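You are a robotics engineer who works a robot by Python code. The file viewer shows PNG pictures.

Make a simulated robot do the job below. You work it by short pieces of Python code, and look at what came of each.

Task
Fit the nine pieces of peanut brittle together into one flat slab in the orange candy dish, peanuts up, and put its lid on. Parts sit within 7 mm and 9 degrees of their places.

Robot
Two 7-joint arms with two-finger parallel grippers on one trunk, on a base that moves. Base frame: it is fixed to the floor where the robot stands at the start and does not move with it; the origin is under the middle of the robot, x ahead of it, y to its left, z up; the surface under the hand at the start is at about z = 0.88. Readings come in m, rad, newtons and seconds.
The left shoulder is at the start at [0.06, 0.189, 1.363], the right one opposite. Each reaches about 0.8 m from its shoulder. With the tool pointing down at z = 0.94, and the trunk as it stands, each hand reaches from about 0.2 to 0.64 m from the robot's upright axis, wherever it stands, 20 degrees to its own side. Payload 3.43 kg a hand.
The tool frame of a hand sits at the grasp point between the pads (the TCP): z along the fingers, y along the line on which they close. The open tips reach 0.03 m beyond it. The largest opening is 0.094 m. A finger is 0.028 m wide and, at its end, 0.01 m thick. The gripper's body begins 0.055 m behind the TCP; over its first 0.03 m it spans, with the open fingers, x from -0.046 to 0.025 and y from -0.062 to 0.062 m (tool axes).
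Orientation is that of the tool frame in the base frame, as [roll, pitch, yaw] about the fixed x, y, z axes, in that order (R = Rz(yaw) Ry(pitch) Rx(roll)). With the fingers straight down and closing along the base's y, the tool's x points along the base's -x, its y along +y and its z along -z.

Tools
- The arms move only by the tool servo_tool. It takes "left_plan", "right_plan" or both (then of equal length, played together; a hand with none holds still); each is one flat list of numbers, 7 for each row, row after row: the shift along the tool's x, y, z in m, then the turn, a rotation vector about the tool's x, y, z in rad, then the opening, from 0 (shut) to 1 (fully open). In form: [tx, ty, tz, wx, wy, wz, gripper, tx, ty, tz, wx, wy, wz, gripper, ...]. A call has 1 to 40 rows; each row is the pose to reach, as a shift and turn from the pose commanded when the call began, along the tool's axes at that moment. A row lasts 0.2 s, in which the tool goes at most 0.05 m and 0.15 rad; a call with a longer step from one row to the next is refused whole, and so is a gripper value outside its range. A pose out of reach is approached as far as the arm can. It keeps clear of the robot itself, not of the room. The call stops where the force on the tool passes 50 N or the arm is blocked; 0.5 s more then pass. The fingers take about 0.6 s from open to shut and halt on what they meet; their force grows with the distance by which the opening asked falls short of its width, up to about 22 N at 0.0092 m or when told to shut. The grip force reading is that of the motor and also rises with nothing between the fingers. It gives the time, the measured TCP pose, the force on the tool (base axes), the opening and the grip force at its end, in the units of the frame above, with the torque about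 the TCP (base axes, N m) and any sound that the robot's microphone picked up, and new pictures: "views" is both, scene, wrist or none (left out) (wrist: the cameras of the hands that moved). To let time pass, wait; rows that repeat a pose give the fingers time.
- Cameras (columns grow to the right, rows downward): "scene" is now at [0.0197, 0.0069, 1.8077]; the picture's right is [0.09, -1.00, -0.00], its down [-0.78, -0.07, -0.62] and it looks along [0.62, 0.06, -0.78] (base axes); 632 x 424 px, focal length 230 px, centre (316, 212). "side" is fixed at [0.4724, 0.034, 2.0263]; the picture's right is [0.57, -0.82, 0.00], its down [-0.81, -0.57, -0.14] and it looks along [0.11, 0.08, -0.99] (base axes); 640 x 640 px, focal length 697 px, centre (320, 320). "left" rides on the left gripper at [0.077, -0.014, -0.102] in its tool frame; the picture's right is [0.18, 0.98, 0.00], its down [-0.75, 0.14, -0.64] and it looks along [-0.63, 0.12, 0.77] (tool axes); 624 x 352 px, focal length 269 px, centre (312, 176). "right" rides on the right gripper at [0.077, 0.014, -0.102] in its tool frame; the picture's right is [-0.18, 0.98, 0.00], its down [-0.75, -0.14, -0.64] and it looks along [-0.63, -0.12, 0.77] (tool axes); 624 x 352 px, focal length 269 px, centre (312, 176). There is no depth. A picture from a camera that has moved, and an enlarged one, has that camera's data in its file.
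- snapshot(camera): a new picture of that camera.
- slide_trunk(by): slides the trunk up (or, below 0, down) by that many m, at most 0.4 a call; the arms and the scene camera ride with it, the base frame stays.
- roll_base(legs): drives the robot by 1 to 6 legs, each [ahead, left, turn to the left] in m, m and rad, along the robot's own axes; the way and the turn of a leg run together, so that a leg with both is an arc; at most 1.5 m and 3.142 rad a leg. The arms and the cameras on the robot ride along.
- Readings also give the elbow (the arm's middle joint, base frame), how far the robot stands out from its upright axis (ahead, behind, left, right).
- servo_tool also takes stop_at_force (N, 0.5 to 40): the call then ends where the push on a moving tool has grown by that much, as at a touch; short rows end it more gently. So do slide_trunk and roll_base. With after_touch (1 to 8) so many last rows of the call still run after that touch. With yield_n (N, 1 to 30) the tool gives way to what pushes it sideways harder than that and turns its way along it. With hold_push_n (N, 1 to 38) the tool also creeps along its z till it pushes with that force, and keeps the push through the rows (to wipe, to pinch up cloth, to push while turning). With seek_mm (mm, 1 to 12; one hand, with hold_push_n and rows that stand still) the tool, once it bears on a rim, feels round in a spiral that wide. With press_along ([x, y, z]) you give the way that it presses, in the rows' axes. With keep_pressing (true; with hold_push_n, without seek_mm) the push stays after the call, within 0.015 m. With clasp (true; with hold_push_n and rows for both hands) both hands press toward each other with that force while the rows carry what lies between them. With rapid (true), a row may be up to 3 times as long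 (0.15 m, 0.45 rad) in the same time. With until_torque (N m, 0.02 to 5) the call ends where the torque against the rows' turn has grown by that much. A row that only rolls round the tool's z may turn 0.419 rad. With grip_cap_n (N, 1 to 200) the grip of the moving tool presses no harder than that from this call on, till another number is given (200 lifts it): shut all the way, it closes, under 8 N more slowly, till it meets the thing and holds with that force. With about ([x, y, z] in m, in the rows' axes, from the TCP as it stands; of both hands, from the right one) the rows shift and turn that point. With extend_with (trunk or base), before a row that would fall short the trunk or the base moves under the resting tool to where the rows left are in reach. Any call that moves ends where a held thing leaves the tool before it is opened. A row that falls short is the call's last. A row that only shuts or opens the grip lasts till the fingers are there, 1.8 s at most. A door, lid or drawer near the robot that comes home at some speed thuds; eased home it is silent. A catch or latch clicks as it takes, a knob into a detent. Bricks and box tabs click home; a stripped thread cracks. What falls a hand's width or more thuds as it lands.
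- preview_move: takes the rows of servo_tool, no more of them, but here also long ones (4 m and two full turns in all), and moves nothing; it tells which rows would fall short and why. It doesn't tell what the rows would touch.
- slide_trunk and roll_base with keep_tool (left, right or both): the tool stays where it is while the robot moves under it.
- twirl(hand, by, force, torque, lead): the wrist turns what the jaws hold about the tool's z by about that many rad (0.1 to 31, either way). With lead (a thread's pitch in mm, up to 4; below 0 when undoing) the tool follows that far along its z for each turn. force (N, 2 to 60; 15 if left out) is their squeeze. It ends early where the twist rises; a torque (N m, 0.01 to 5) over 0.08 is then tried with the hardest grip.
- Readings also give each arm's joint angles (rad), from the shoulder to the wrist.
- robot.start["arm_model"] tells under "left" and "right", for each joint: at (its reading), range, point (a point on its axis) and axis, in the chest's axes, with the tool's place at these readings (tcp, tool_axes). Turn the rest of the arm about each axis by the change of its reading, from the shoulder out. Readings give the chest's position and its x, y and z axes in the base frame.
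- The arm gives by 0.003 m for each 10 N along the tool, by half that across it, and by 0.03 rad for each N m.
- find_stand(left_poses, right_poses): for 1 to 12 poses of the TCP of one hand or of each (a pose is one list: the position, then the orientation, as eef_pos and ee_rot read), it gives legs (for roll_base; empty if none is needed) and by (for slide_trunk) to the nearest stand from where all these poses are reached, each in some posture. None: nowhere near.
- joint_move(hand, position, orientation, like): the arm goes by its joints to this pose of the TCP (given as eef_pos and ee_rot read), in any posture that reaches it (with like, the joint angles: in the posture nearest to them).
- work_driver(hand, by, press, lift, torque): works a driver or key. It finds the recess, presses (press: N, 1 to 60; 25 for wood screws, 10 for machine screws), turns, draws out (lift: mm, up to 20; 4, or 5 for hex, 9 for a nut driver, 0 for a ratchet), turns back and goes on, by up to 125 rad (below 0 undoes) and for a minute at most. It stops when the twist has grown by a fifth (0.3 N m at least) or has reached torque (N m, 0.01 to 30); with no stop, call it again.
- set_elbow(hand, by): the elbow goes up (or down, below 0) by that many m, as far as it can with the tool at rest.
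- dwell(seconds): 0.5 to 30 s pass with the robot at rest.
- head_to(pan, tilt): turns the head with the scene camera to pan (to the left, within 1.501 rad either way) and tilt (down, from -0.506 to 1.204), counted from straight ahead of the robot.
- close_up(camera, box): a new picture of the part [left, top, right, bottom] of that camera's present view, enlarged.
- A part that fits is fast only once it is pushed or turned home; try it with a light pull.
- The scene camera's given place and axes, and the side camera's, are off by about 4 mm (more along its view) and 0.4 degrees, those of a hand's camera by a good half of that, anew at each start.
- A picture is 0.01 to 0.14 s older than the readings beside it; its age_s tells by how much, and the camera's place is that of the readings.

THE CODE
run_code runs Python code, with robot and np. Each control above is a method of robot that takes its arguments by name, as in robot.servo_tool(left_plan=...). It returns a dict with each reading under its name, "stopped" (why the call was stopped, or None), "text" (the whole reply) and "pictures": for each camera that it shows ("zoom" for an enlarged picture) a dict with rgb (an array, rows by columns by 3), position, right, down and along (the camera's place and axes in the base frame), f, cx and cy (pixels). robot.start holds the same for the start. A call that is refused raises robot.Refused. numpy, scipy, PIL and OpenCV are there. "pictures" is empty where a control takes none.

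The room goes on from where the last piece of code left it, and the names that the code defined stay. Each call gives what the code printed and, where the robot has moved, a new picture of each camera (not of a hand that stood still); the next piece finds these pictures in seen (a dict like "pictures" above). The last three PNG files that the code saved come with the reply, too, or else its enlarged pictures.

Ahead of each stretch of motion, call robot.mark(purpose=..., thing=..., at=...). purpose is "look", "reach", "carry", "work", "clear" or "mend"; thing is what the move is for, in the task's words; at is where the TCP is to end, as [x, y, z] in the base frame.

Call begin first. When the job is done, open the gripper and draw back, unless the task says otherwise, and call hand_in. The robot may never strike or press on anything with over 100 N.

Request:
begin()

```text
The code runs in /workdir/runs/start0.
clock: 0.0
left_eef_pos: [0.3967, 0.3314, 1.176]
left_ee_rot: [-3.141, -0.002, -3.141]
left_contact_force: [0.1, -0.2, 0.7]
left_moment: [0.02, -0.01, 0.01]
left_width: 0.094
left_finger_force: 0.0
left_joint angles: [0.403, 0.475, 0.232, 1.929, 0.0, 0.506, -0.403]
left_elbow: [0.2432, 0.2675, 1.6012]
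right_eef_pos: [0.3671, -0.3727, 1.1948]
right_ee_rot: [3.141, -0.002, 3.141]
right_contact_force: [0.5, 0.2, -0.8]
right_moment: [-0.01, 0.0, -0.04]
right_width: 0.094
right_finger_force: 0.1
right_joint angles: [0.541, 0.337, 0.375, 1.864, 0.0, 0.564, -0.541]
right_elbow: [0.2158, -0.2824, 1.6116]
trunk travel left (down, up): [-0.935, 0.055]
robot x, y, heading: [-0.002, 0.0008, 0.003]
stands out: [0.449, 0.23, 0.393, 0.435]
chest position: [0.0027, -0.0008, 1.3622]
chest axes: [[1.0, 0.0, -0.0015], [0.0, 1.0, 0.0001], [0.0015, -0.0001, 1.0]]
head pan, tilt: [0.093, 0.895]
at 0 s; pictures: scene, right, left, side
```

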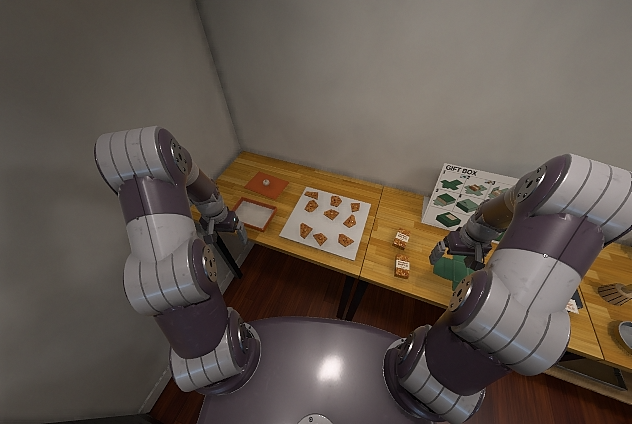

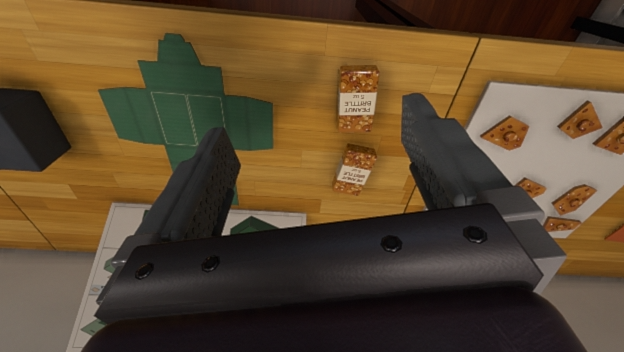

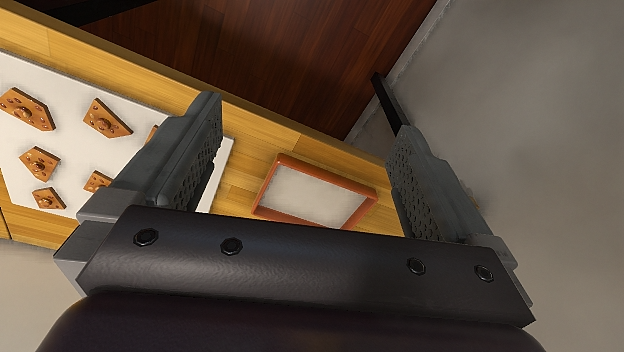

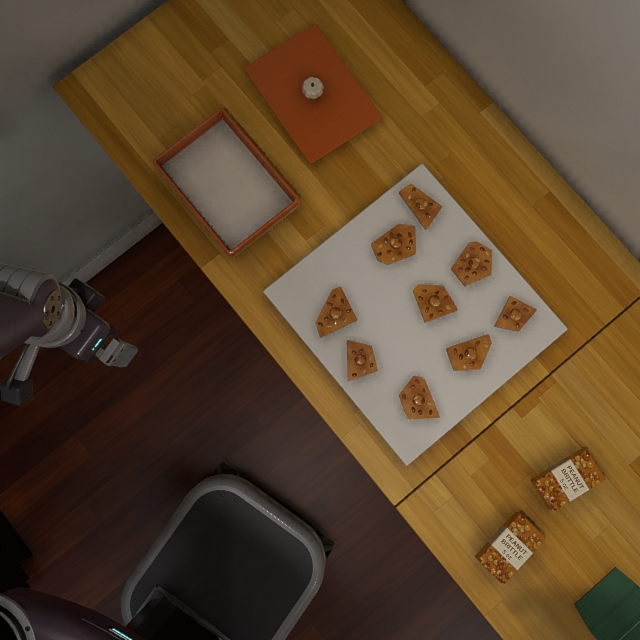

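```python
import numpy as np, cv2
from PIL import Image
print(robot.start.keys())
for k,v in robot.start['pictures'].items():
    print(k,{a:(b if a!='rgb' else b.shape) for a,b in v.items()})
print(robot.start['arm_model'])
z1=robot.close_up(camera='side',box=[290,165,560,435])
print(z1['text'])
z=z1['pictures']['zoom']; print({a:(b if a!='rgb' else b.shape) for a,b in z.items()})
Image.fromarray(z['rgb']).save('z1.png')
z2=robot.close_up(camera='side',box=[140,10,400,270])
Image.fromarray(z2['pictures']['zoom']['rgb']).save('z2.png')
z3=robot.close_up(camera='scene',box=[220,160,380,270])
Image.fromarray(z3['pictures']['zoom']['rgb']).save('z3.png')
```

```text
dict_keys(['stopped', 'text', 'clock', 'left_eef_pos', 'left_ee_rot', 'left_contact_force', 'left_moment', 'left_width', 'left_finger_force', 'left_joint angles', 'left_elbow', 'right_eef_pos', 'right_ee_rot', 'right_contact_force', 'right_moment', 'right_width', 'right_finger_force', 'right_joint angles', 'right_elbow', 'trunk travel left (down, up)', 'robot x, y, heading', 'stands out', 'chest position', 'chest axes', 'head pan, tilt', 'pictures', 'arm_model'])
scene {'position': array([0.0197, 0.0069, 1.8077]), 'right': array([ 9.170e-02, -9.958e-01, -2.000e-04]), 'down': array([-0.7783, -0.0715, -0.6238]), 'along': array([ 0.6212,  0.0574, -0.7816]), 'f': 230.3, 'cx': 316.0, 'cy': 212.0, 'age_s': 0.04, 'rgb': (424, 632, 3)}
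right {'position': array([ 0.2897, -0.3579,  1.296 ]), 'right': array([ 0.1843,  0.9828, -0.0026]), 'down': array([ 0.7548, -0.1398,  0.6409]), 'along': array([ 0.6296, -0.1201, -0.7675]), 'f': 269.4, 'cx': 312.0, 'cy': 176.0, 'age_s': 0.017, 'rgb': (352, 624, 3)}
left {'position': array([0.3177, 0.3176, 1.2792]), 'right': array([-0.1841,  0.9829, -0.0012]), 'down': array([0.7538, 0.1419, 0.6416]), 'along': array([ 0.6308,  0.1172, -0.7671]), 'f': 269.4, 'cx': 312.0, 'cy': 176.0, 'age_s': 0.019, 'rgb': (352, 624, 3)}
side {'position': array([0.4724, 0.034 , 2.0263]), 'right': array([ 0.5724, -0.82  ,  0.    ]), 'down': array([-0.812 , -0.5669, -0.1389]), 'along': array([ 0.1139,  0.0795, -0.9903]), 'f': 697.3, 'cx': 320.0, 'cy': 320.0, 'age_s': 0.027, 'rgb': (640, 640, 3)}
{'left': {'at': [0.40247, 0.47386, 0.23265, 1.92807, 0.00017, 0.50632, -0.40265], 'range': [[-2.25147, 2.25147], [-0.31416, 2.70526], [-0.45379, 1.65806], [0.03491, 2.56563], [-2.86234, 2.86234], [-2.00713, 0.95993], [-3.00197, 3.00197]], 'point': [[0.0582, 0.189, -0.0995], [0.058, 0.189, 0.0005], [0.1245, 0.2174, 0.1418], [0.2434, 0.2681, 0.2402], [0.3101, 0.2964, 0.1815], [0.3925, 0.3313, 0.0208], [0.3926, 0.3313, -0.0492]], 'axis': [[-0.0015, 0.0001, 1.0], [-0.3917, 0.9201, -0.0007], [-0.3917, 0.9201, -0.0007], [-0.3917, 0.9201, -0.0007], [-0.4479, -0.19, 0.8737], [-0.3919, 0.92, -0.0008], [-0.0019, 0.0, 1.0]], 'slides': [False, False, False, False, False, False, False], 'tcp': [0.3929, 0.3313, -0.1842], 'tool_axes': [[-1.0, 0.0, -0.0019], [0.0, 1.0, 0.0], [0.0019, 0.0, -1.0]]}, 'right': {'at': [0.54158, 0.33772, 0.37577, 1.86331, 0.00035, 0.56444, -0.54192], 'range': [[-2.25147, 2.25147], [-0.31416, 2.70526], [-0.45379, 1.65806], [0.03491, 2.56563], [-2.86234, 2.86234], [-2.00713, 0.95993], [-3.00197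, 3.00197]], 'point': [[0.0582, -0.1887, -0.0995], [0.058, -0.1887, 0.0005], [0.1029, -0.2158, 0.1504], [0.2142, -0.2829, 0.2479], [0.2791, -0.3218, 0.1934], [0.3637, -0.3726, 0.0382], [0.3638, -0.3726, -0.0318]], 'axis': [[0.0015, -0.0001, -1.0], [0.5154, 0.8569, 0.0007], [0.5154, 0.8569, 0.0007], [0.5154, 0.8569, 0.0007], [0.4599, -0.276, -0.844], [0.5157, 0.8568, 0.0009], [0.0019, -0.0001, -1.0]], 'slides': [False, False, False, False, False, False, False], 'tcp': [0.3641, -0.3726, -0.1668], 'tool_axes': [[-1.0, -0.0001, -0.0019], [-0.0001, 1.0, -0.0001], [0.0019, -0.0001, -1.0]]}}
2.37 times; it has an f, cx and cy of its own
{'position': array([0.4724, 0.034 , 2.0263]), 'right': array([ 0.5724, -0.82  ,  0.    ]), 'down': array([-0.812 , -0.5669, -0.1389]), 'along': array([ 0.1139,  0.0795, -0.9903]), 'f': 1652.9, 'cx': 71.1, 'cy': 367.4, 'age_s': 0.027, 'rgb': (640, 640, 3)}
at 0 s; pictures: z1.png, z2.png, z3.png
```

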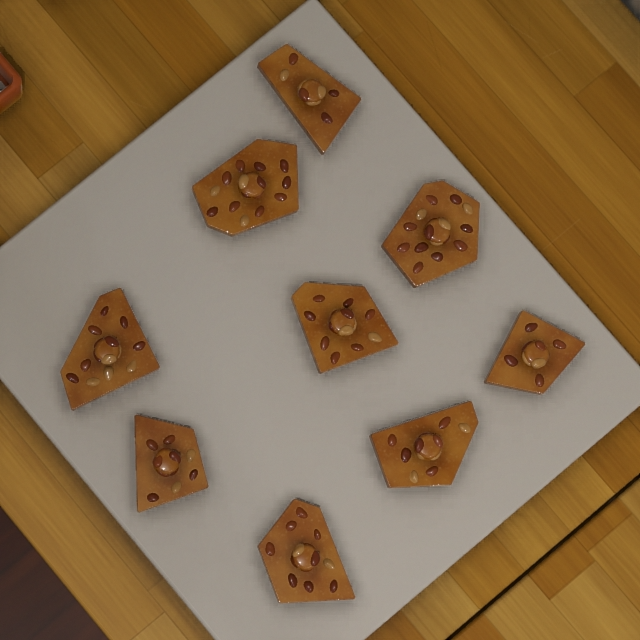

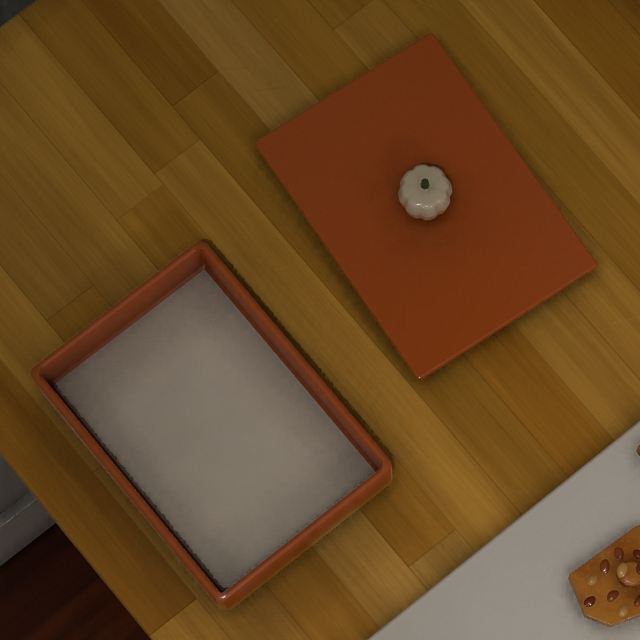

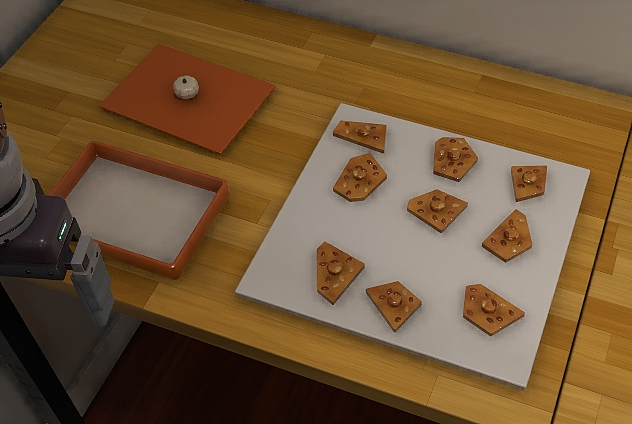

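```python
def P(cam,X):
    X=np.asarray(X,float); d=X-cam['position']
    z=d@cam['along']
    return np.stack([cam['cx']+cam['f']*(d@cam['right'])/z, cam['cy']+cam['f']*(d@cam['down'])/z],-1)
def ray(cam,uv):
    uv=np.asarray(uv,float)
    return cam['along']+((uv[...,0:1]-cam['cx'])/cam['f'])*cam['right']+((uv[...,1:2]-cam['cy'])/cam['f'])*cam['down']
def B(cam,uv,z):
    r=ray(cam,uv); t=(z-cam['position'][2])/r[...,2:3]
    return cam['position']+t*r
def tri(obs):
    A=np.zeros((3,3));b=np.zeros(3)
    for c,uv in obs:
        r=ray(c,uv);r=r/np.linalg.norm(r);M=np.eye(3)-np.outer(r,r);A+=M;b+=M@c['position']
    X=np.linalg.solve(A,b)
    return X,[np.round(P(c,X)-uv,1) for c,uv in obs]
side=robot.start['pictures']['side'];scene=robot.start['pictures']['scene']
ctr={'A':(421,205),'B':(394,244),'C':(472,263),'D':(435,302),'E':(515,314),'F':(469,354),'G':(419,399),'H':(361,360),'I':(336,313)}
ZS={};ZC={}
for k,(u,v) in ctr.items():
    ZS[k]=robot.close_up(camera='side',box=[u-40,v-40,u+40,v+40])['pictures']['zoom']
    X=B(side,(u,v),0.89); uu,vv=P(scene,X); print(k,X,uu,vv)
    ZC[k]=robot.close_up(camera='scene',box=[int(uu)-24,int(vv)-16,int(uu)+24,int(vv)+16])['pictures']['zoom']
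print({a:(b if a!='rgb' else b.shape) for a,b in ZS['A'].items()})
print({a:(b if a!='rgb' else b.shape) for a,b in ZC['A'].items()})
K=list(ctr)
def mont(ims,n,name):
    rows=[np.hstack(ims[i:i+n]) for i in range(0,len(ims),n)]
    Image.fromarray(np.vstack(rows)).save(name)
mont([ZS[k]['rgb'][60:-60,60:-60] for k in K],3,'m1.png')
mont([ZC[k]['rgb'] for k in K],3,'m2.png')
zl=robot.close_up(camera='left',box=[0,70,180,220]);zl=zl['pictures']['zoom']
zr=robot.close_up(camera='right',box=[464,80,624,240]);zr=zr['pictures']['zoom']
print(zl['rgb'].shape,zr['rgb'].shape)
h=min(zl['rgb'].shape[0],zr['rgb'].shape[0])
mont([zl['rgb'][:h],zr['rgb'][:h]],2,'m3.png')
```

```text
A [0.86087046 0.09768896 0.89      ] 313.578879598432 195.59012737932844
B [0.77902976 0.09723321 0.89      ] 312.1159306240873 207.18170131064056
C [ 0.8264831  -0.02741002  0.89      ] 336.508982143602 201.96528151359485
D [ 0.73641816 -0.01333309  0.89      ] 333.0651389847075 215.18998135912946
E [ 0.79516996 -0.13250385  0.89      ] 356.6289932649334 207.91614291544346
F [ 0.69647352 -0.10658603  0.89      ] 351.6804999212857 222.96205588801553
G [ 0.58893128 -0.08024361  0.89      ] 346.0676498564904 241.31134759435133
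H [0.58733861 0.03259508 0.89      ] 321.7284130334492 239.69338760362945
I [0.62773466 0.11026866 0.89      ] 306.1693368878452 231.21128683271337
{'position': array([0.4724, 0.034 , 2.0263]), 'right': array([ 0.5724, -0.82  ,  0.    ]), 'down': array([-0.812 , -0.5669, -0.1389]), 'along': array([ 0.1139,  0.0795, -0.9903]), 'f': 5578.4, 'cx': -488.0, 'cy': 1240.0, 'age_s': 0.027, 'rgb': (640, 640, 3)}
{'position': array([0.0197, 0.0069, 1.8077]), 'right': array([ 9.170e-02, -9.958e-01, -2.000e-04]), 'down': array([-0.7783, -0.0715, -0.6238]), 'along': array([ 0.6212,  0.0574, -0.7816]), 'f': 3032.0, 'cx': 355.5, 'cy': 435.8, 'age_s': 0.04, 'rgb': (424, 632, 3)}
(352, 624, 3) (352, 624, 3)
at 0 s; pictures: m1.png, m2.png, m3.png
```

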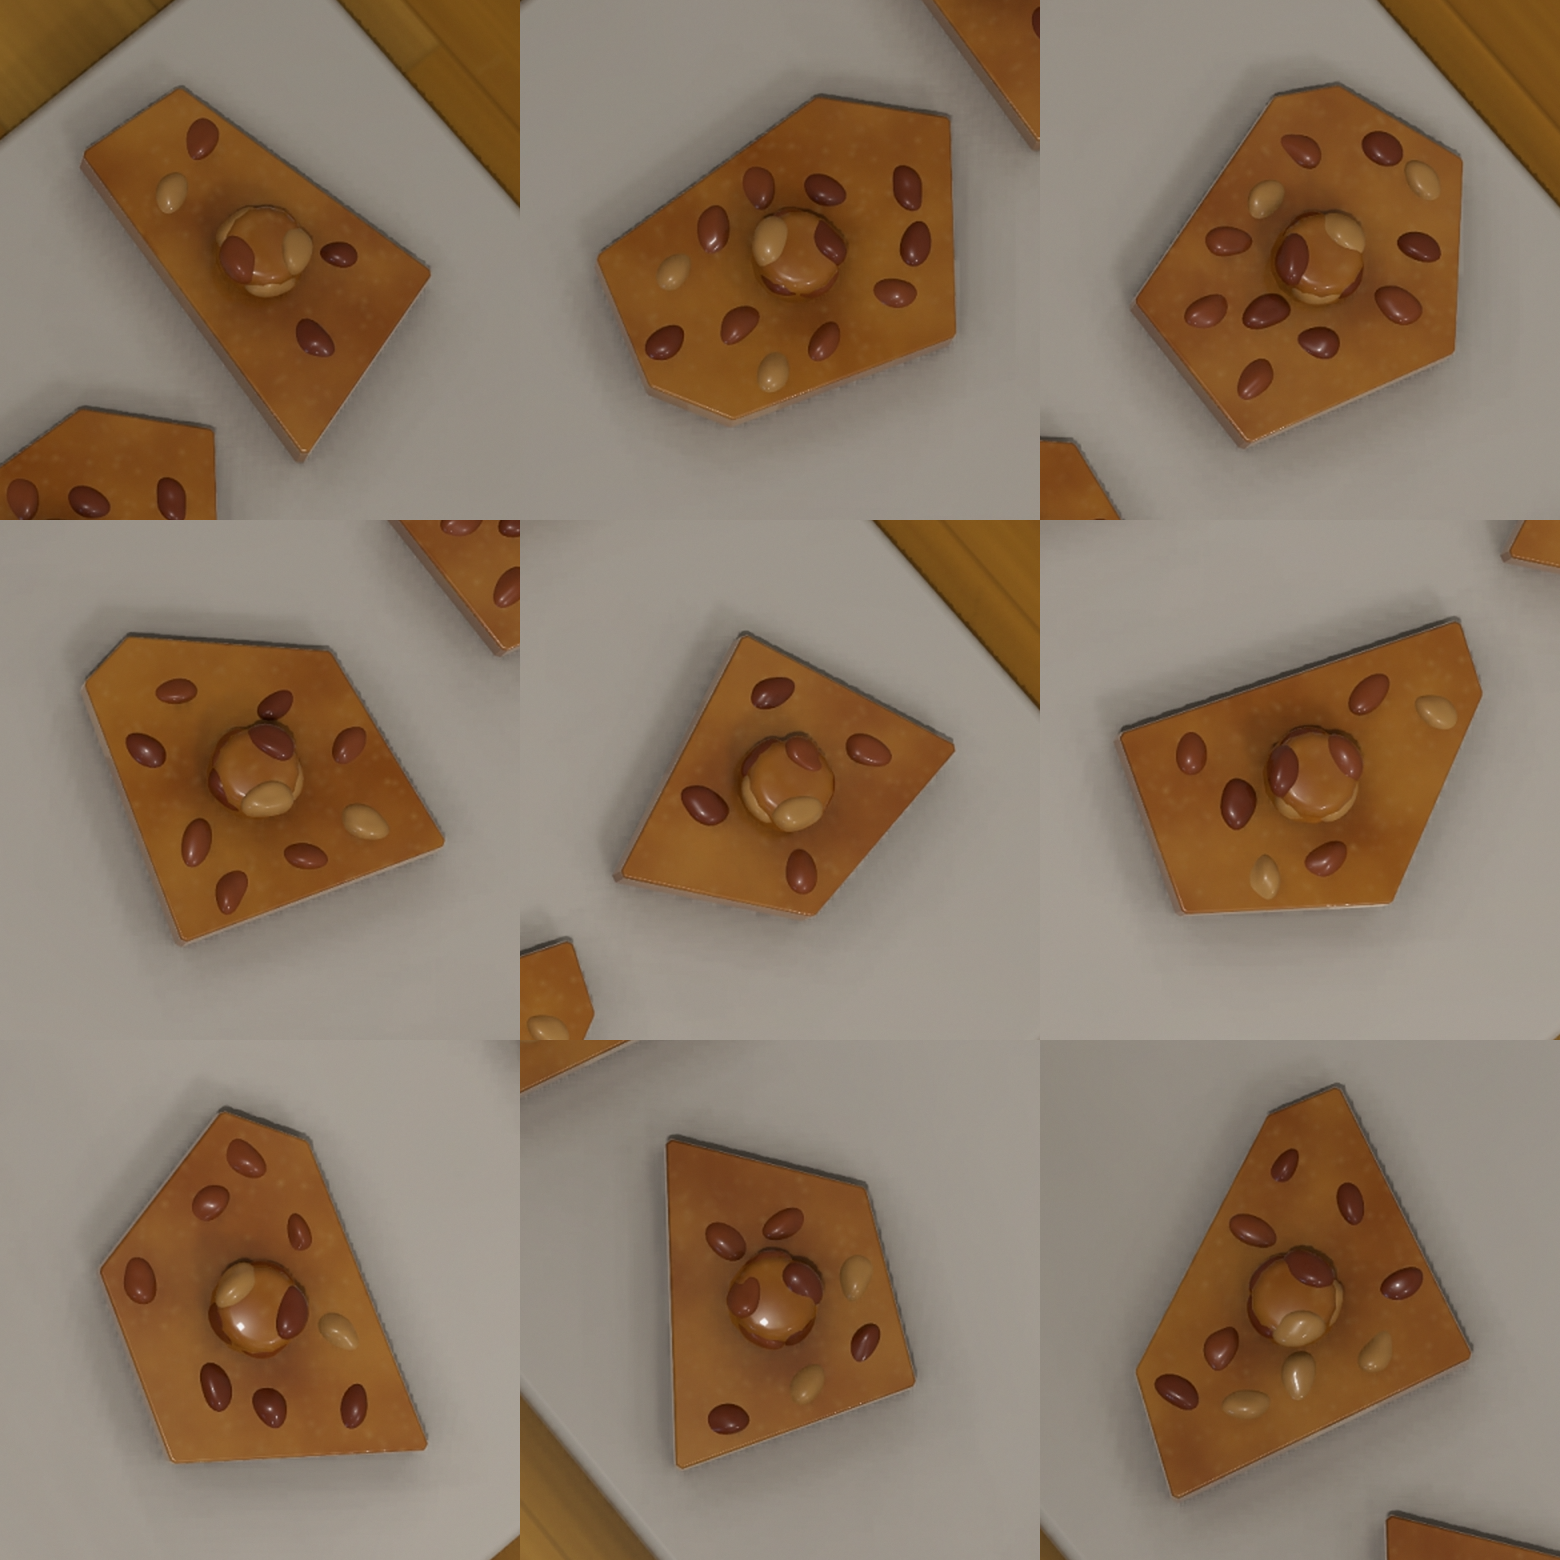

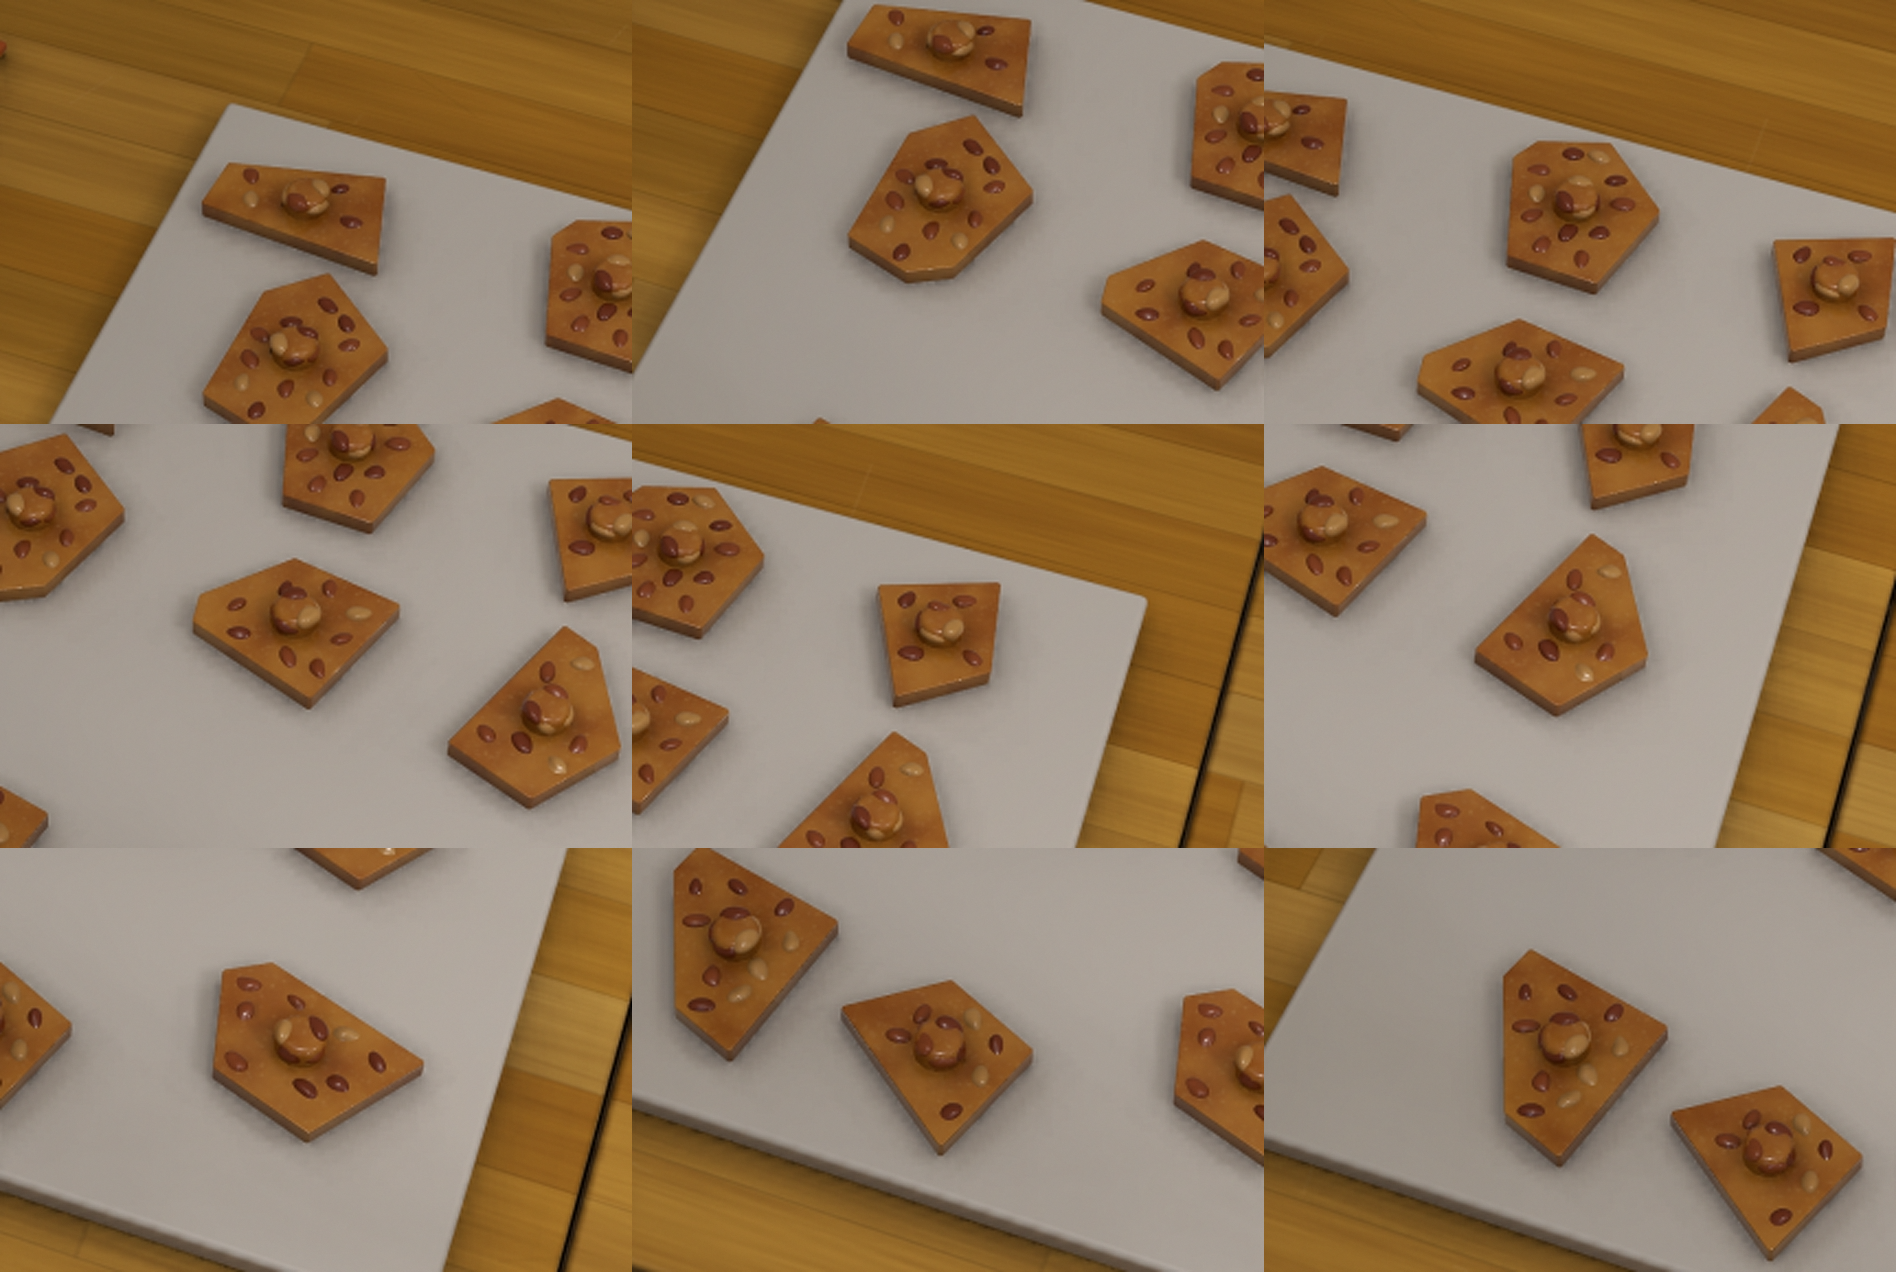

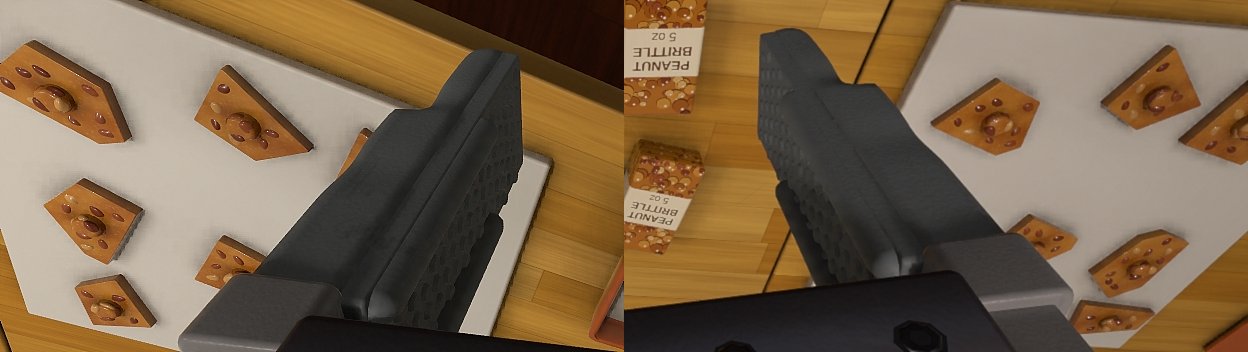

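```python
raw={'A':[(83,155),(181,87),(431,269),(304,453)],
'B':[(598,258),(818,96),(950,116),(955,335),(733,420),(651,386)],
'C':[(1135,299),(1276,96),(1338,85),(1463,159),(1454,350),(1247,443)],
'D':[(85,683),(129,635),(329,650),(445,843),(183,942)],
'E':[(744,633),(956,746),(816,915),(621,876)],
'F':[(1121,735),(1459,621),(1482,693),(1392,904),(1183,912)],
'G':[(224,1110),(306,1139),(428,1449),(173,1463),(101,1270)],
'H':[(667,1140),(865,1187),(914,1385),(678,1468)],
'I':[(1340,1086),(1471,1356),(1175,1498),(1137,1369),(1270,1114)]}
UV={k:np.array(raw[k],float)-[520*(i%3),520*(i//3)]+60 for i,k in enumerate(K)}
rawc={'A':[(202,203),(229,163),(386,178),(377,263)],
'B':[(907,133),(974,115),(1033,193),(951,267),(906,271),(849,234)],
'C':[(1507,256),(1513,157),(1538,141),(1611,143),(1659,208),(1595,282)],
'D':[(193,621),(199,595),(295,558),(400,605),(309,697)],
'E':[(879,585),(1000,582),(989,673),(894,697)],
'F':[(1475,652),(1592,534),(1624,555),(1648,655),(1557,705)],
'G':[(222,970),(272,962),(424,1062),(307,1131),(213,1069)],
'H':[(842,1007),(951,980),(1033,1051),(940,1146)],
'I':[(1530,949),(1668,1026),(1560,1156),(1504,1113),(1504,975)]}
UC={k:np.array(rawc[k],float)-[632*(i%3),424*(i//3)] for i,k in enumerate(K)}
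UC['B']=np.roll(UC['B'],1,0)
for k in K:
    for a,b in zip(UV[k],UC[k]):
        X,e=tri([(ZS[k],a),(ZC[k],b)]);print(k,X.round(4),e)
ZS['dish']=robot.close_up(camera='side',box=[148,102,308,262])['pictures']['zoom']
ZS['lid']=robot.close_up(camera='side',box=[235,15,395,175])['pictures']['zoom']
ZC['dish']=robot.close_up(camera='scene',box=[222,193,285,235])['pictures']['zoom']
ZC['lid']=robot.close_up(camera='scene',box=[240,167,294,203])['pictures']['zoom']
ZLd=robot.close_up(camera='left',box=[235,145,395,235])['pictures']['zoom']
mont([ZS['dish']['rgb'],ZS['lid']['rgb']],2,'m1.png')
mont([ZC['dish']['rgb'],ZC['lid']['rgb']],2,'m2.png')
Image.fromarray(ZLd['rgb']).resize((1248,704),Image.BICUBIC).save('m3.png')
```

```text
A [0.8538 0.1432 0.903 ] [array([-14.2,  -7.9]), array([8.2, 0.2])]
A [0.8782 0.1349 0.9019] [array([-14.8,  -8.2]), array([8.5, 0.2])]
A [0.8751 0.07   0.9025] [array([-13.9,  -7.8]), array([8. , 0.1])]
A [0.8266 0.0696 0.9043] [array([-13.3,  -7.6]), array([7.8, 0.1])]
B [0.7537 0.1304 0.9048] [array([-12.7,  -7.1]), array([7.7, 0.2])]
B [0.8085 0.1133 0.9033] [array([-15.8,  -8.8]), array([9.4, 0.2])]
B [0.8208 0.0882 0.9029] [array([-14.3,  -8.1]), array([8.4, 0.1])]
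B [0.783  0.0614 0.9022] [array([-14.,  -8.]), array([8.4, 0.1])]
B [0.7414 0.0891 0.9044] [array([-15.2,  -8.6]), array([9.3, 0.1])]
B [0.7377 0.1064 0.9046] [array([-13.2,  -7.5]), array([8.1, 0.1])]
C [7.958e-01 2.000e-04 9.036e-01] [array([-14.9,  -8.7]), array([ 8.9, -0.1])]
C [8.479e-01 2.000e-04 9.041e-01] [array([-16.2,  -9.3]), array([ 9.5, -0.1])]
C [ 0.857  -0.0092  0.9047] [array([-15.4,  -8.8]), array([ 8.9, -0.1])]
C [ 0.8587 -0.0387  0.9047] [array([-15.9,  -9.2]), array([ 9.2, -0.2])]
C [ 0.8232 -0.0587  0.9073] [array([-16.4,  -9.6]), array([ 9.7, -0.2])]
C [ 0.7829 -0.0348  0.9069] [array([-16. ,  -9.4]), array([ 9.6, -0.2])]
D [0.7289 0.0309 0.9052] [array([-13.6,  -7.9]), array([8.4, 0. ])]
D [0.7426 0.0293 0.9041] [array([-14.6,  -8.5]), array([ 8.9, -0. ])]
D [ 0.7631 -0.0061  0.9054] [array([-13.9,  -8.2]), array([ 8.4, -0.1])]
D [ 0.7432 -0.0471  0.9061] [array([-14.9,  -9. ]), array([ 9.2, -0.2])]
D [ 0.6956 -0.0147  0.9073] [array([-14.8,  -8.9]), array([ 9.3, -0.1])]
E [ 0.8118 -0.1041  0.9059] [array([-15.6,  -9.3]), array([ 9.3, -0.3])]
E [ 0.8163 -0.1515  0.9076] [array([-16.9, -10.2]), array([10. , -0.5])]
E [ 0.7715 -0.1468  0.9053] [array([-18.6, -11.4]), array([11.3, -0.5])]
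E [ 0.7553 -0.1101  0.9064] [array([-17.8, -10.9]), array([10.9, -0.3])]
F [ 0.6802 -0.0666  0.9053] [array([-14.9,  -9.2]), array([ 9.5, -0.2])]
F [ 0.7384 -0.1096  0.9065] [array([-15.6,  -9.6]), array([ 9.6, -0.3])]
F [ 0.7286 -0.1212  0.9077] [array([-15.3,  -9.5]), array([ 9.5, -0.3])]
F [ 0.6824 -0.1294  0.9084] [array([-15.6, -10. ]), array([10. , -0.3])]
F [ 0.6571 -0.0962  0.9083] [array([-14.7,  -9.4]), array([ 9.5, -0.2])]
G [ 0.6144 -0.0482  0.907 ] [array([-14.3,  -9. ]), array([ 9.4, -0.1])]
G [ 0.6189 -0.0652  0.9076] [array([-12.5,  -8. ]), array([ 8.3, -0.1])]
G [ 0.5815 -0.1185  0.9093] [array([-14.5,  -9.7]), array([ 9.9, -0.1])]
G [ 0.5502 -0.0786  0.9099] [array([-14.2,  -9.3]), array([ 9.8, -0.1])]
G [ 0.5739 -0.0461  0.9063] [array([-13.3,  -8.4]), array([ 8.9, -0. ])]
H [0.5991 0.0722 0.9065] [array([-10.8,  -6.3]), array([7.1, 0.1])]
H [0.6141 0.0344 0.9062] [array([-12.5,  -7.5]), array([8.2, 0. ])]
H [0.5867 0.0038 0.9071] [array([-12.1,  -7.4]), array([ 8., -0.])]
H [0.546  0.0331 0.9071] [array([-11.8,  -7.1]), array([8., 0.])]
I [0.6666 0.1308 0.9043] [array([-12.7,  -7.1]), array([8. , 0.2])]
I [0.6357 0.0769 0.9063] [array([-11.6,  -6.7]), array([7.4, 0.1])]
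I [0.5776 0.1092 0.9064] [array([-10.2,  -5.8]), array([6.7, 0.1])]
I [0.595  0.1311 0.904 ] [array([-11.5,  -6.4]), array([7.5, 0.1])]
I [0.6535 0.1389 0.9051] [array([-11.6,  -6.5]), array([7.4, 0.1])]
at 0 s; pictures: m1.png, m2.png, m3.png
```

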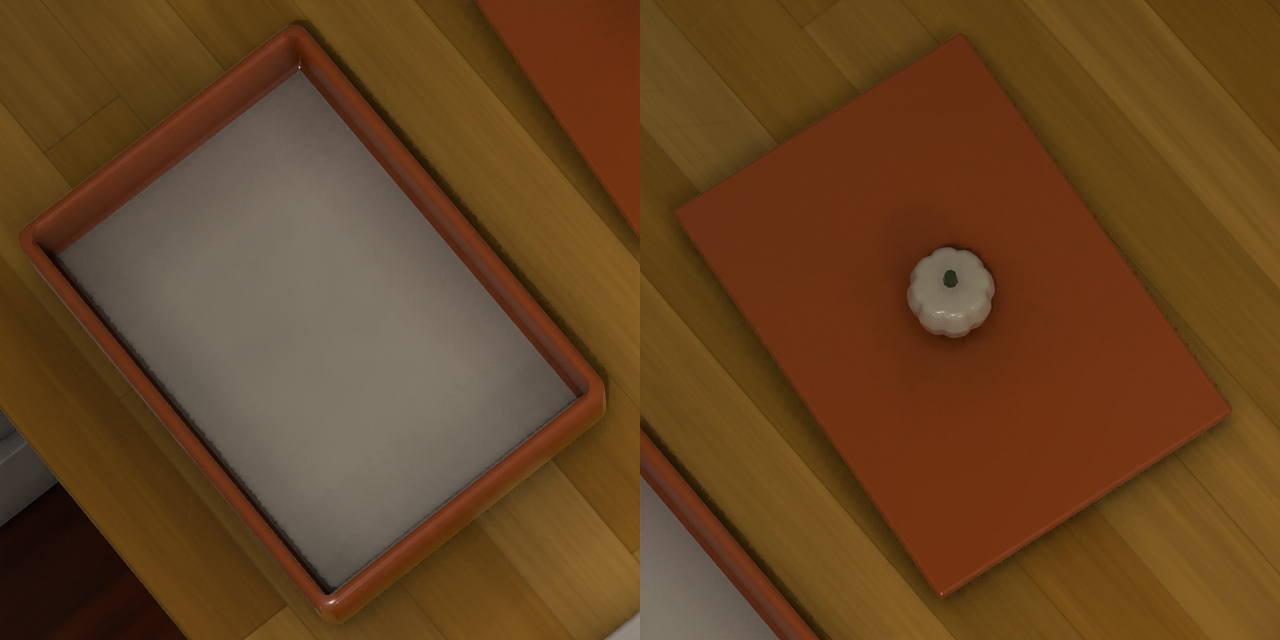

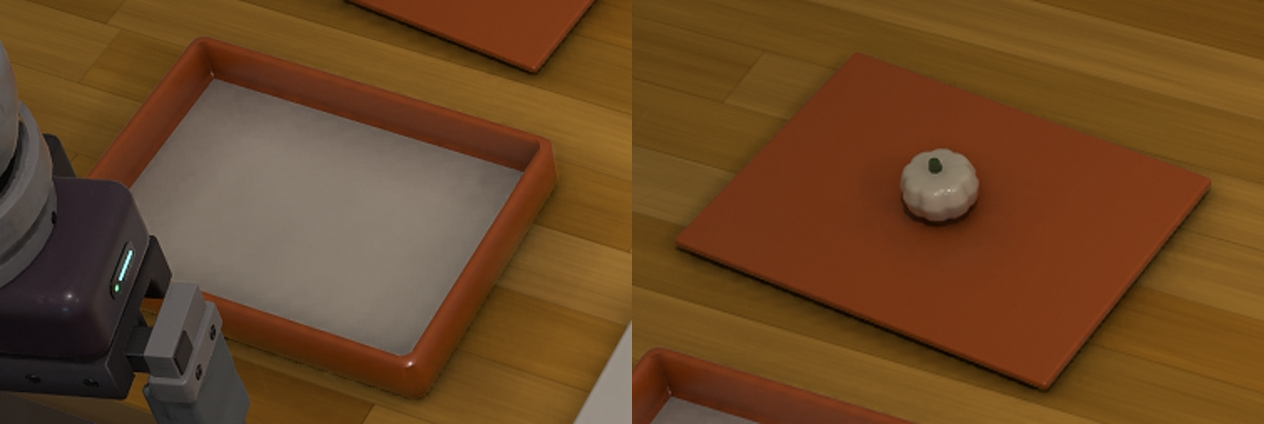

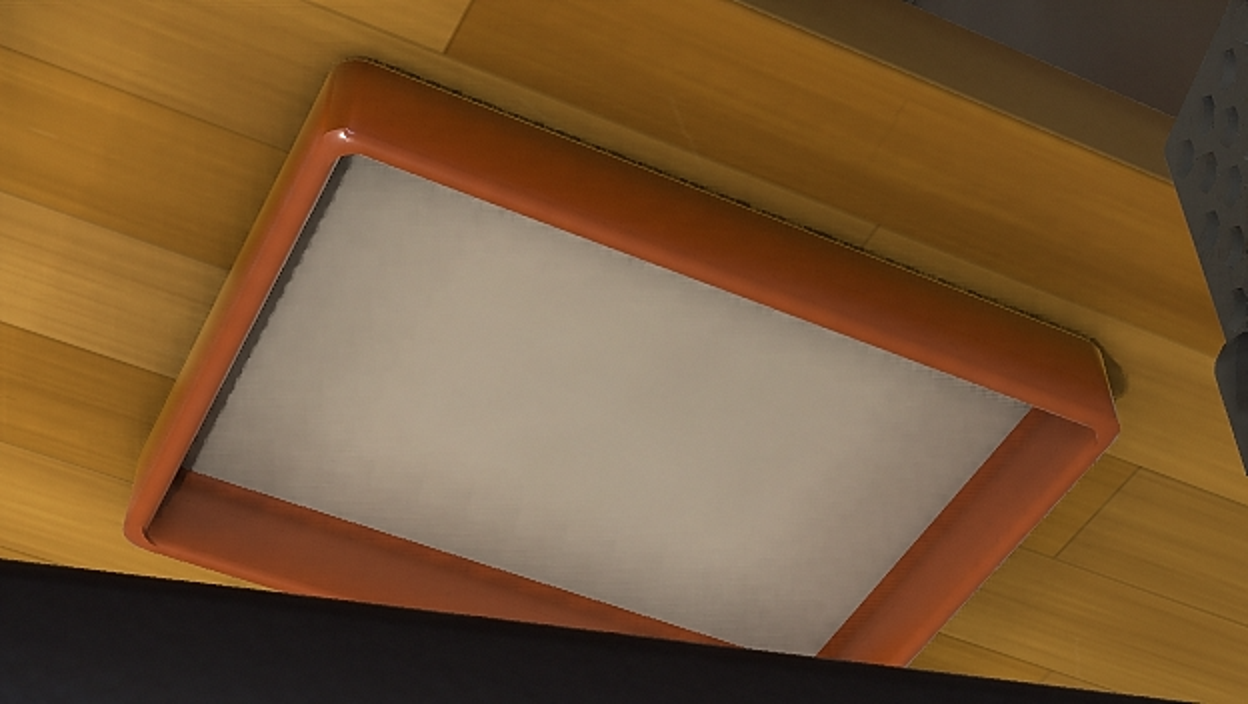

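```python
np.set_printoptions(suppress=True,precision=4,linewidth=160)
ZT=0.900
poly={}
def area(p): return 0.5*np.sum(p[:,0]*np.roll(p[:,1],-1)-p[:,1]*np.roll(p[:,0],-1))
for k in K:
    p=B(ZS[k],UV[k],ZT)[:,:2]; poly[k]=p
    e=np.roll(p,-1,0)-p; L=np.linalg.norm(e,axis=1); a=np.arctan2(e[:,1],e[:,0])
    ang=180-np.degrees((np.roll(a,1)-a)%(2*np.pi))
    print(k,'area',round(area(p)*1e6),'L',(L*1000).round(1),'ang at start',ang.round(1))
print(sum(area(p) for p in poly.values())*1e6)
for nm,uv,z in [('rim inner',[(37,238),(294,39),(589,388),(330,595)],0.91),('rim outer',[(16,236),(296,19),(610,389),(328,617)],0.908),('floor',[(58,253),(299,70),(577,398)],0.885)]:
    p=B(ZS['dish'],uv,z);print(nm,p,np.linalg.norm(np.roll(p,-1,0)-p,axis=1))
p=B(ZS['lid'],[(35,213),(321,33),(592,409),(301,598)],0.89);print(p,np.linalg.norm(np.roll(p,-1,0)-p,axis=1))
```

```text
A area -2553 L [25.5 64.8 48.  78.3] ang at start [ 90.4 107.1  92.8  69.7]
B area -3511 L [57.6 27.7 46.6 49.5 18.3 29.1] ang at start [105.4 134.3  99.1 111.1 135.7 134.6]
C area -3355 L [52.5 13.1 29.8 40.4 47.3 37.5] ang at start [108.4 135.5 138.  117.2 118.9 102.1]
D area -2945 L [13.6 41.1 46.1 57.7 56.9] ang at start [117.9 128.3 123.9  81.2  88.8]
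E area -2186 L [48.5 45.9 40.2 57. ] ang at start [ 89.3  78.2 119.3  73.3]
F area -2814 L [73.1 15.3 47.1 42.3 37.7] ang at start [ 90.6  87.3 139.5 116.8 105.7]
G area -2929 L [17.4 66.  51.1 40.8 40.9] ang at start [108.7 130.1  72.6 106.7 122. ]
H area -2361 L [41.2 41.2 50.6 66.5] ang at start [ 74.9 116.7  96.   72.3]
I area -3152 L [61.9 67.  27.6 59.4 15.5] ang at start [ 93.2  90.4  80.6 136.4 139.4]
-25805.73111893456
rim inner [[0.6644 0.4994 0.91  ]
 [0.7966 0.463  0.91  ]
 [0.7433 0.2731 0.91  ]
 [0.6108 0.3096 0.91  ]] [0.1371 0.1972 0.1374 0.1973]
rim outer [[0.6604 0.508  0.908 ]
 [0.8049 0.4683 0.908 ]
 [0.7484 0.2662 0.908 ]
 [0.6031 0.3053 0.908 ]] [0.1498 0.2099 0.1505 0.2106]
floor [[0.6685 0.4985 0.885 ]
 [0.7937 0.4626 0.885 ]
 [0.7429 0.2801 0.885 ]] [0.1303 0.1894 0.2307]
[[0.8887 0.4858 0.89  ]
 [1.0283 0.4322 0.89  ]
 [0.9529 0.2377 0.89  ]
 [0.8123 0.2915 0.89  ]] [0.1495 0.2087 0.1506 0.2088]
at 0 s; pictures: none, as the robot has not moved
```

```python
import itertools
def R2(a): return np.array([[np.cos(a),-np.sin(a)],[np.sin(a),np.cos(a)]])
def cen(p):
    x,y=p[:,0],p[:,1];x1,y1=np.roll(x,-1),np.roll(y,-1);c=x*y1-x1*y
    return np.array([((x+x1)*c).sum(),((y+y1)*c).sum()])/(3*c.sum())
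Q={k:(poly[k]-cen(poly[k]))*1000 for k in K}
W,H=196,135
rect=np.array([[0,0],[0,H],[W,H],[W,0]],np.float32)
def inter(p,q):
    a,_=cv2.intersectConvexConvex(p.astype(np.float32),q.astype(np.float32));return a
sols=[];seen_states=set()
def rec(pl):
    key=frozenset((k,int(round(cen(p)[0]/12)),int(round(cen(p)[1]/12)),int(round(p[0,0]/12))) for k,p in pl.items())
    if key in seen_states: return
    seen_states.add(key)
    if len(pl)==9: sols.append(dict(pl));return
    if len(seen_states)>30000:return
    for k in K:
        if k in pl: continue
        q=Q[k];n=len(q)
        for m,p in list(pl.items()):
            for i in range(len(p)):
                a,b=p[i],p[(i+1)%len(p)];L=np.linalg.norm(b-a)
                if L<24: continue
                for j in range(n):
                    c,d=q[j],q[(j+1)%n]
                    if abs(np.linalg.norm(d-c)-L)>2.6: continue
                    th=np.arctan2(*(a-b)[::-1])-np.arctan2(*(d-c)[::-1])
                    r=(q-(c+d)/2)@R2(th).T+(a+b)/2
                    if r[:,0].min()<-4 or r[:,1].min()<-4 or r[:,0].max()>W+4 or r[:,1].max()>H+4: continue
                    if any(inter(r,o)>60 for o in pl.values()): continue
                    pl[k]=r;rec(pl);del pl[k]
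import time;t=time.time()
for k0,v in [('A',0),('D',4),('I',1)]:
  for corner,dirn in [((0,0),np.pi/2),((0,H),0)]:
    q=Q[k0];e=q[(v+1)%len(q)]-q[v];th=dirn-np.arctan2(e[1],e[0])
    seen_states=set();n0=len(sols)
    rec({k0:(q-q[v])@R2(th).T+corner});print(k0,corner,len(seen_states),len(sols)-n0,time.time()-t)
def draw(pl,name,s=5):
    im=np.full((H*s+100,W*s+100,3),255,np.uint8)
    f=lambda p:np.round(np.stack([50+p[...,0]*s,50+(H-p[...,1])*s],-1)).astype(np.int32)
    cv2.polylines(im,[f(rect)],True,(255,0,0),1)
    for k,p in pl.items():
        cv2.polylines(im,[f(p)],True,(0,0,0),1,cv2.LINE_AA);c=cen(p);cv2.putText(im,k,tuple(int(x) for x in f(c)),0,1,(0,0,200),2)
        for i,v in enumerate(p): cv2.putText(im,str(i),tuple(int(x) for x in f(v+(c-v)*0.15)),0,0.45,(0,130,0),1)
    Image.fromarray(im).save(name)
if sols: draw(sols[0],'sol.png')
```

```text
A (0, 0) 1134 1 3.0090250968933105
A (0, 135) 895 0 5.227156162261963
D (0, 0) 836 0 7.276949882507324
D (0, 135) 656 0 8.882563829421997
I (0, 0) 413 0 9.89510202407837
I (0, 135) 972 4 12.472623586654663
at 0 s; pictures: sol.png
```

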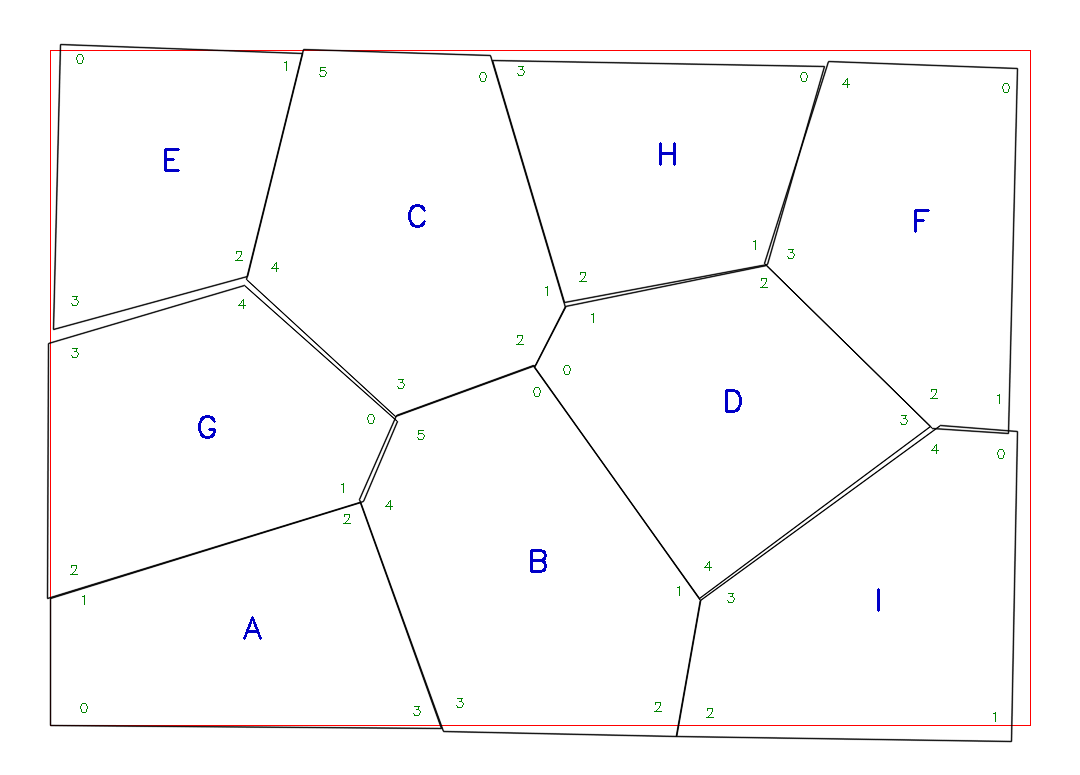

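```python
from scipy.spatial.transform import Rotation as Ro
print('table edge',B(side,[(55,85),(200,266),(398,505),(500,635)],0.88))
for z in (0.2,0.3): print('base',B(side,[(222,475),(325,550),(122,600)],z))
def pose(x,y,z,yaw=0): return [x,y,z,np.pi,0,np.pi+yaw]
ps=[pose(*cen(poly[k]),0.93) for k in K]+[pose(0.70,0.386,0.92),pose(0.75,0.44,0.92)]
for pp in (ps,ps+[pose(0.92,0.362,0.92)]):
    r=robot.find_stand(left_poses=pp);print(r['text'])
z=robot.close_up(camera='side',box=[0,300,340,640])['pictures']['zoom']
Image.fromarray(np.clip(z['rgb']*1.8,0,255).astype(np.uint8)).save('m1.png')
z=robot.close_up(camera='scene',box=[150,180,470,394])['pictures']['zoom']
Image.fromarray(np.clip(z['rgb']*1.6,0,255).astype(np.uint8)).save('m2.png')
```

```text
table edge [[ 0.679   0.7413  0.88  ]
 [ 0.564   0.3435  0.88  ]
 [ 0.4305 -0.1475  0.88  ]
 [ 0.3579 -0.3886  0.88  ]]
base [[ 0.2094  0.1569  0.2   ]
 [ 0.2083 -0.1658  0.2   ]
 [-0.1818  0.1819  0.2   ]]
base [[ 0.2238  0.1502  0.3   ]
 [ 0.2228 -0.1549  0.3   ]
 [-0.1459  0.1738  0.3   ]]
legs: [[0.225, 0.0, 0.0], [0.0, 0.0, -0.524]]
by: -0.2
legs: [[0.3, 0.15, 0.0], [0.0, 0.0, -1.047]]
by: -0.1
at 0 s; pictures: scene, side, m1.png, m2.png
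```

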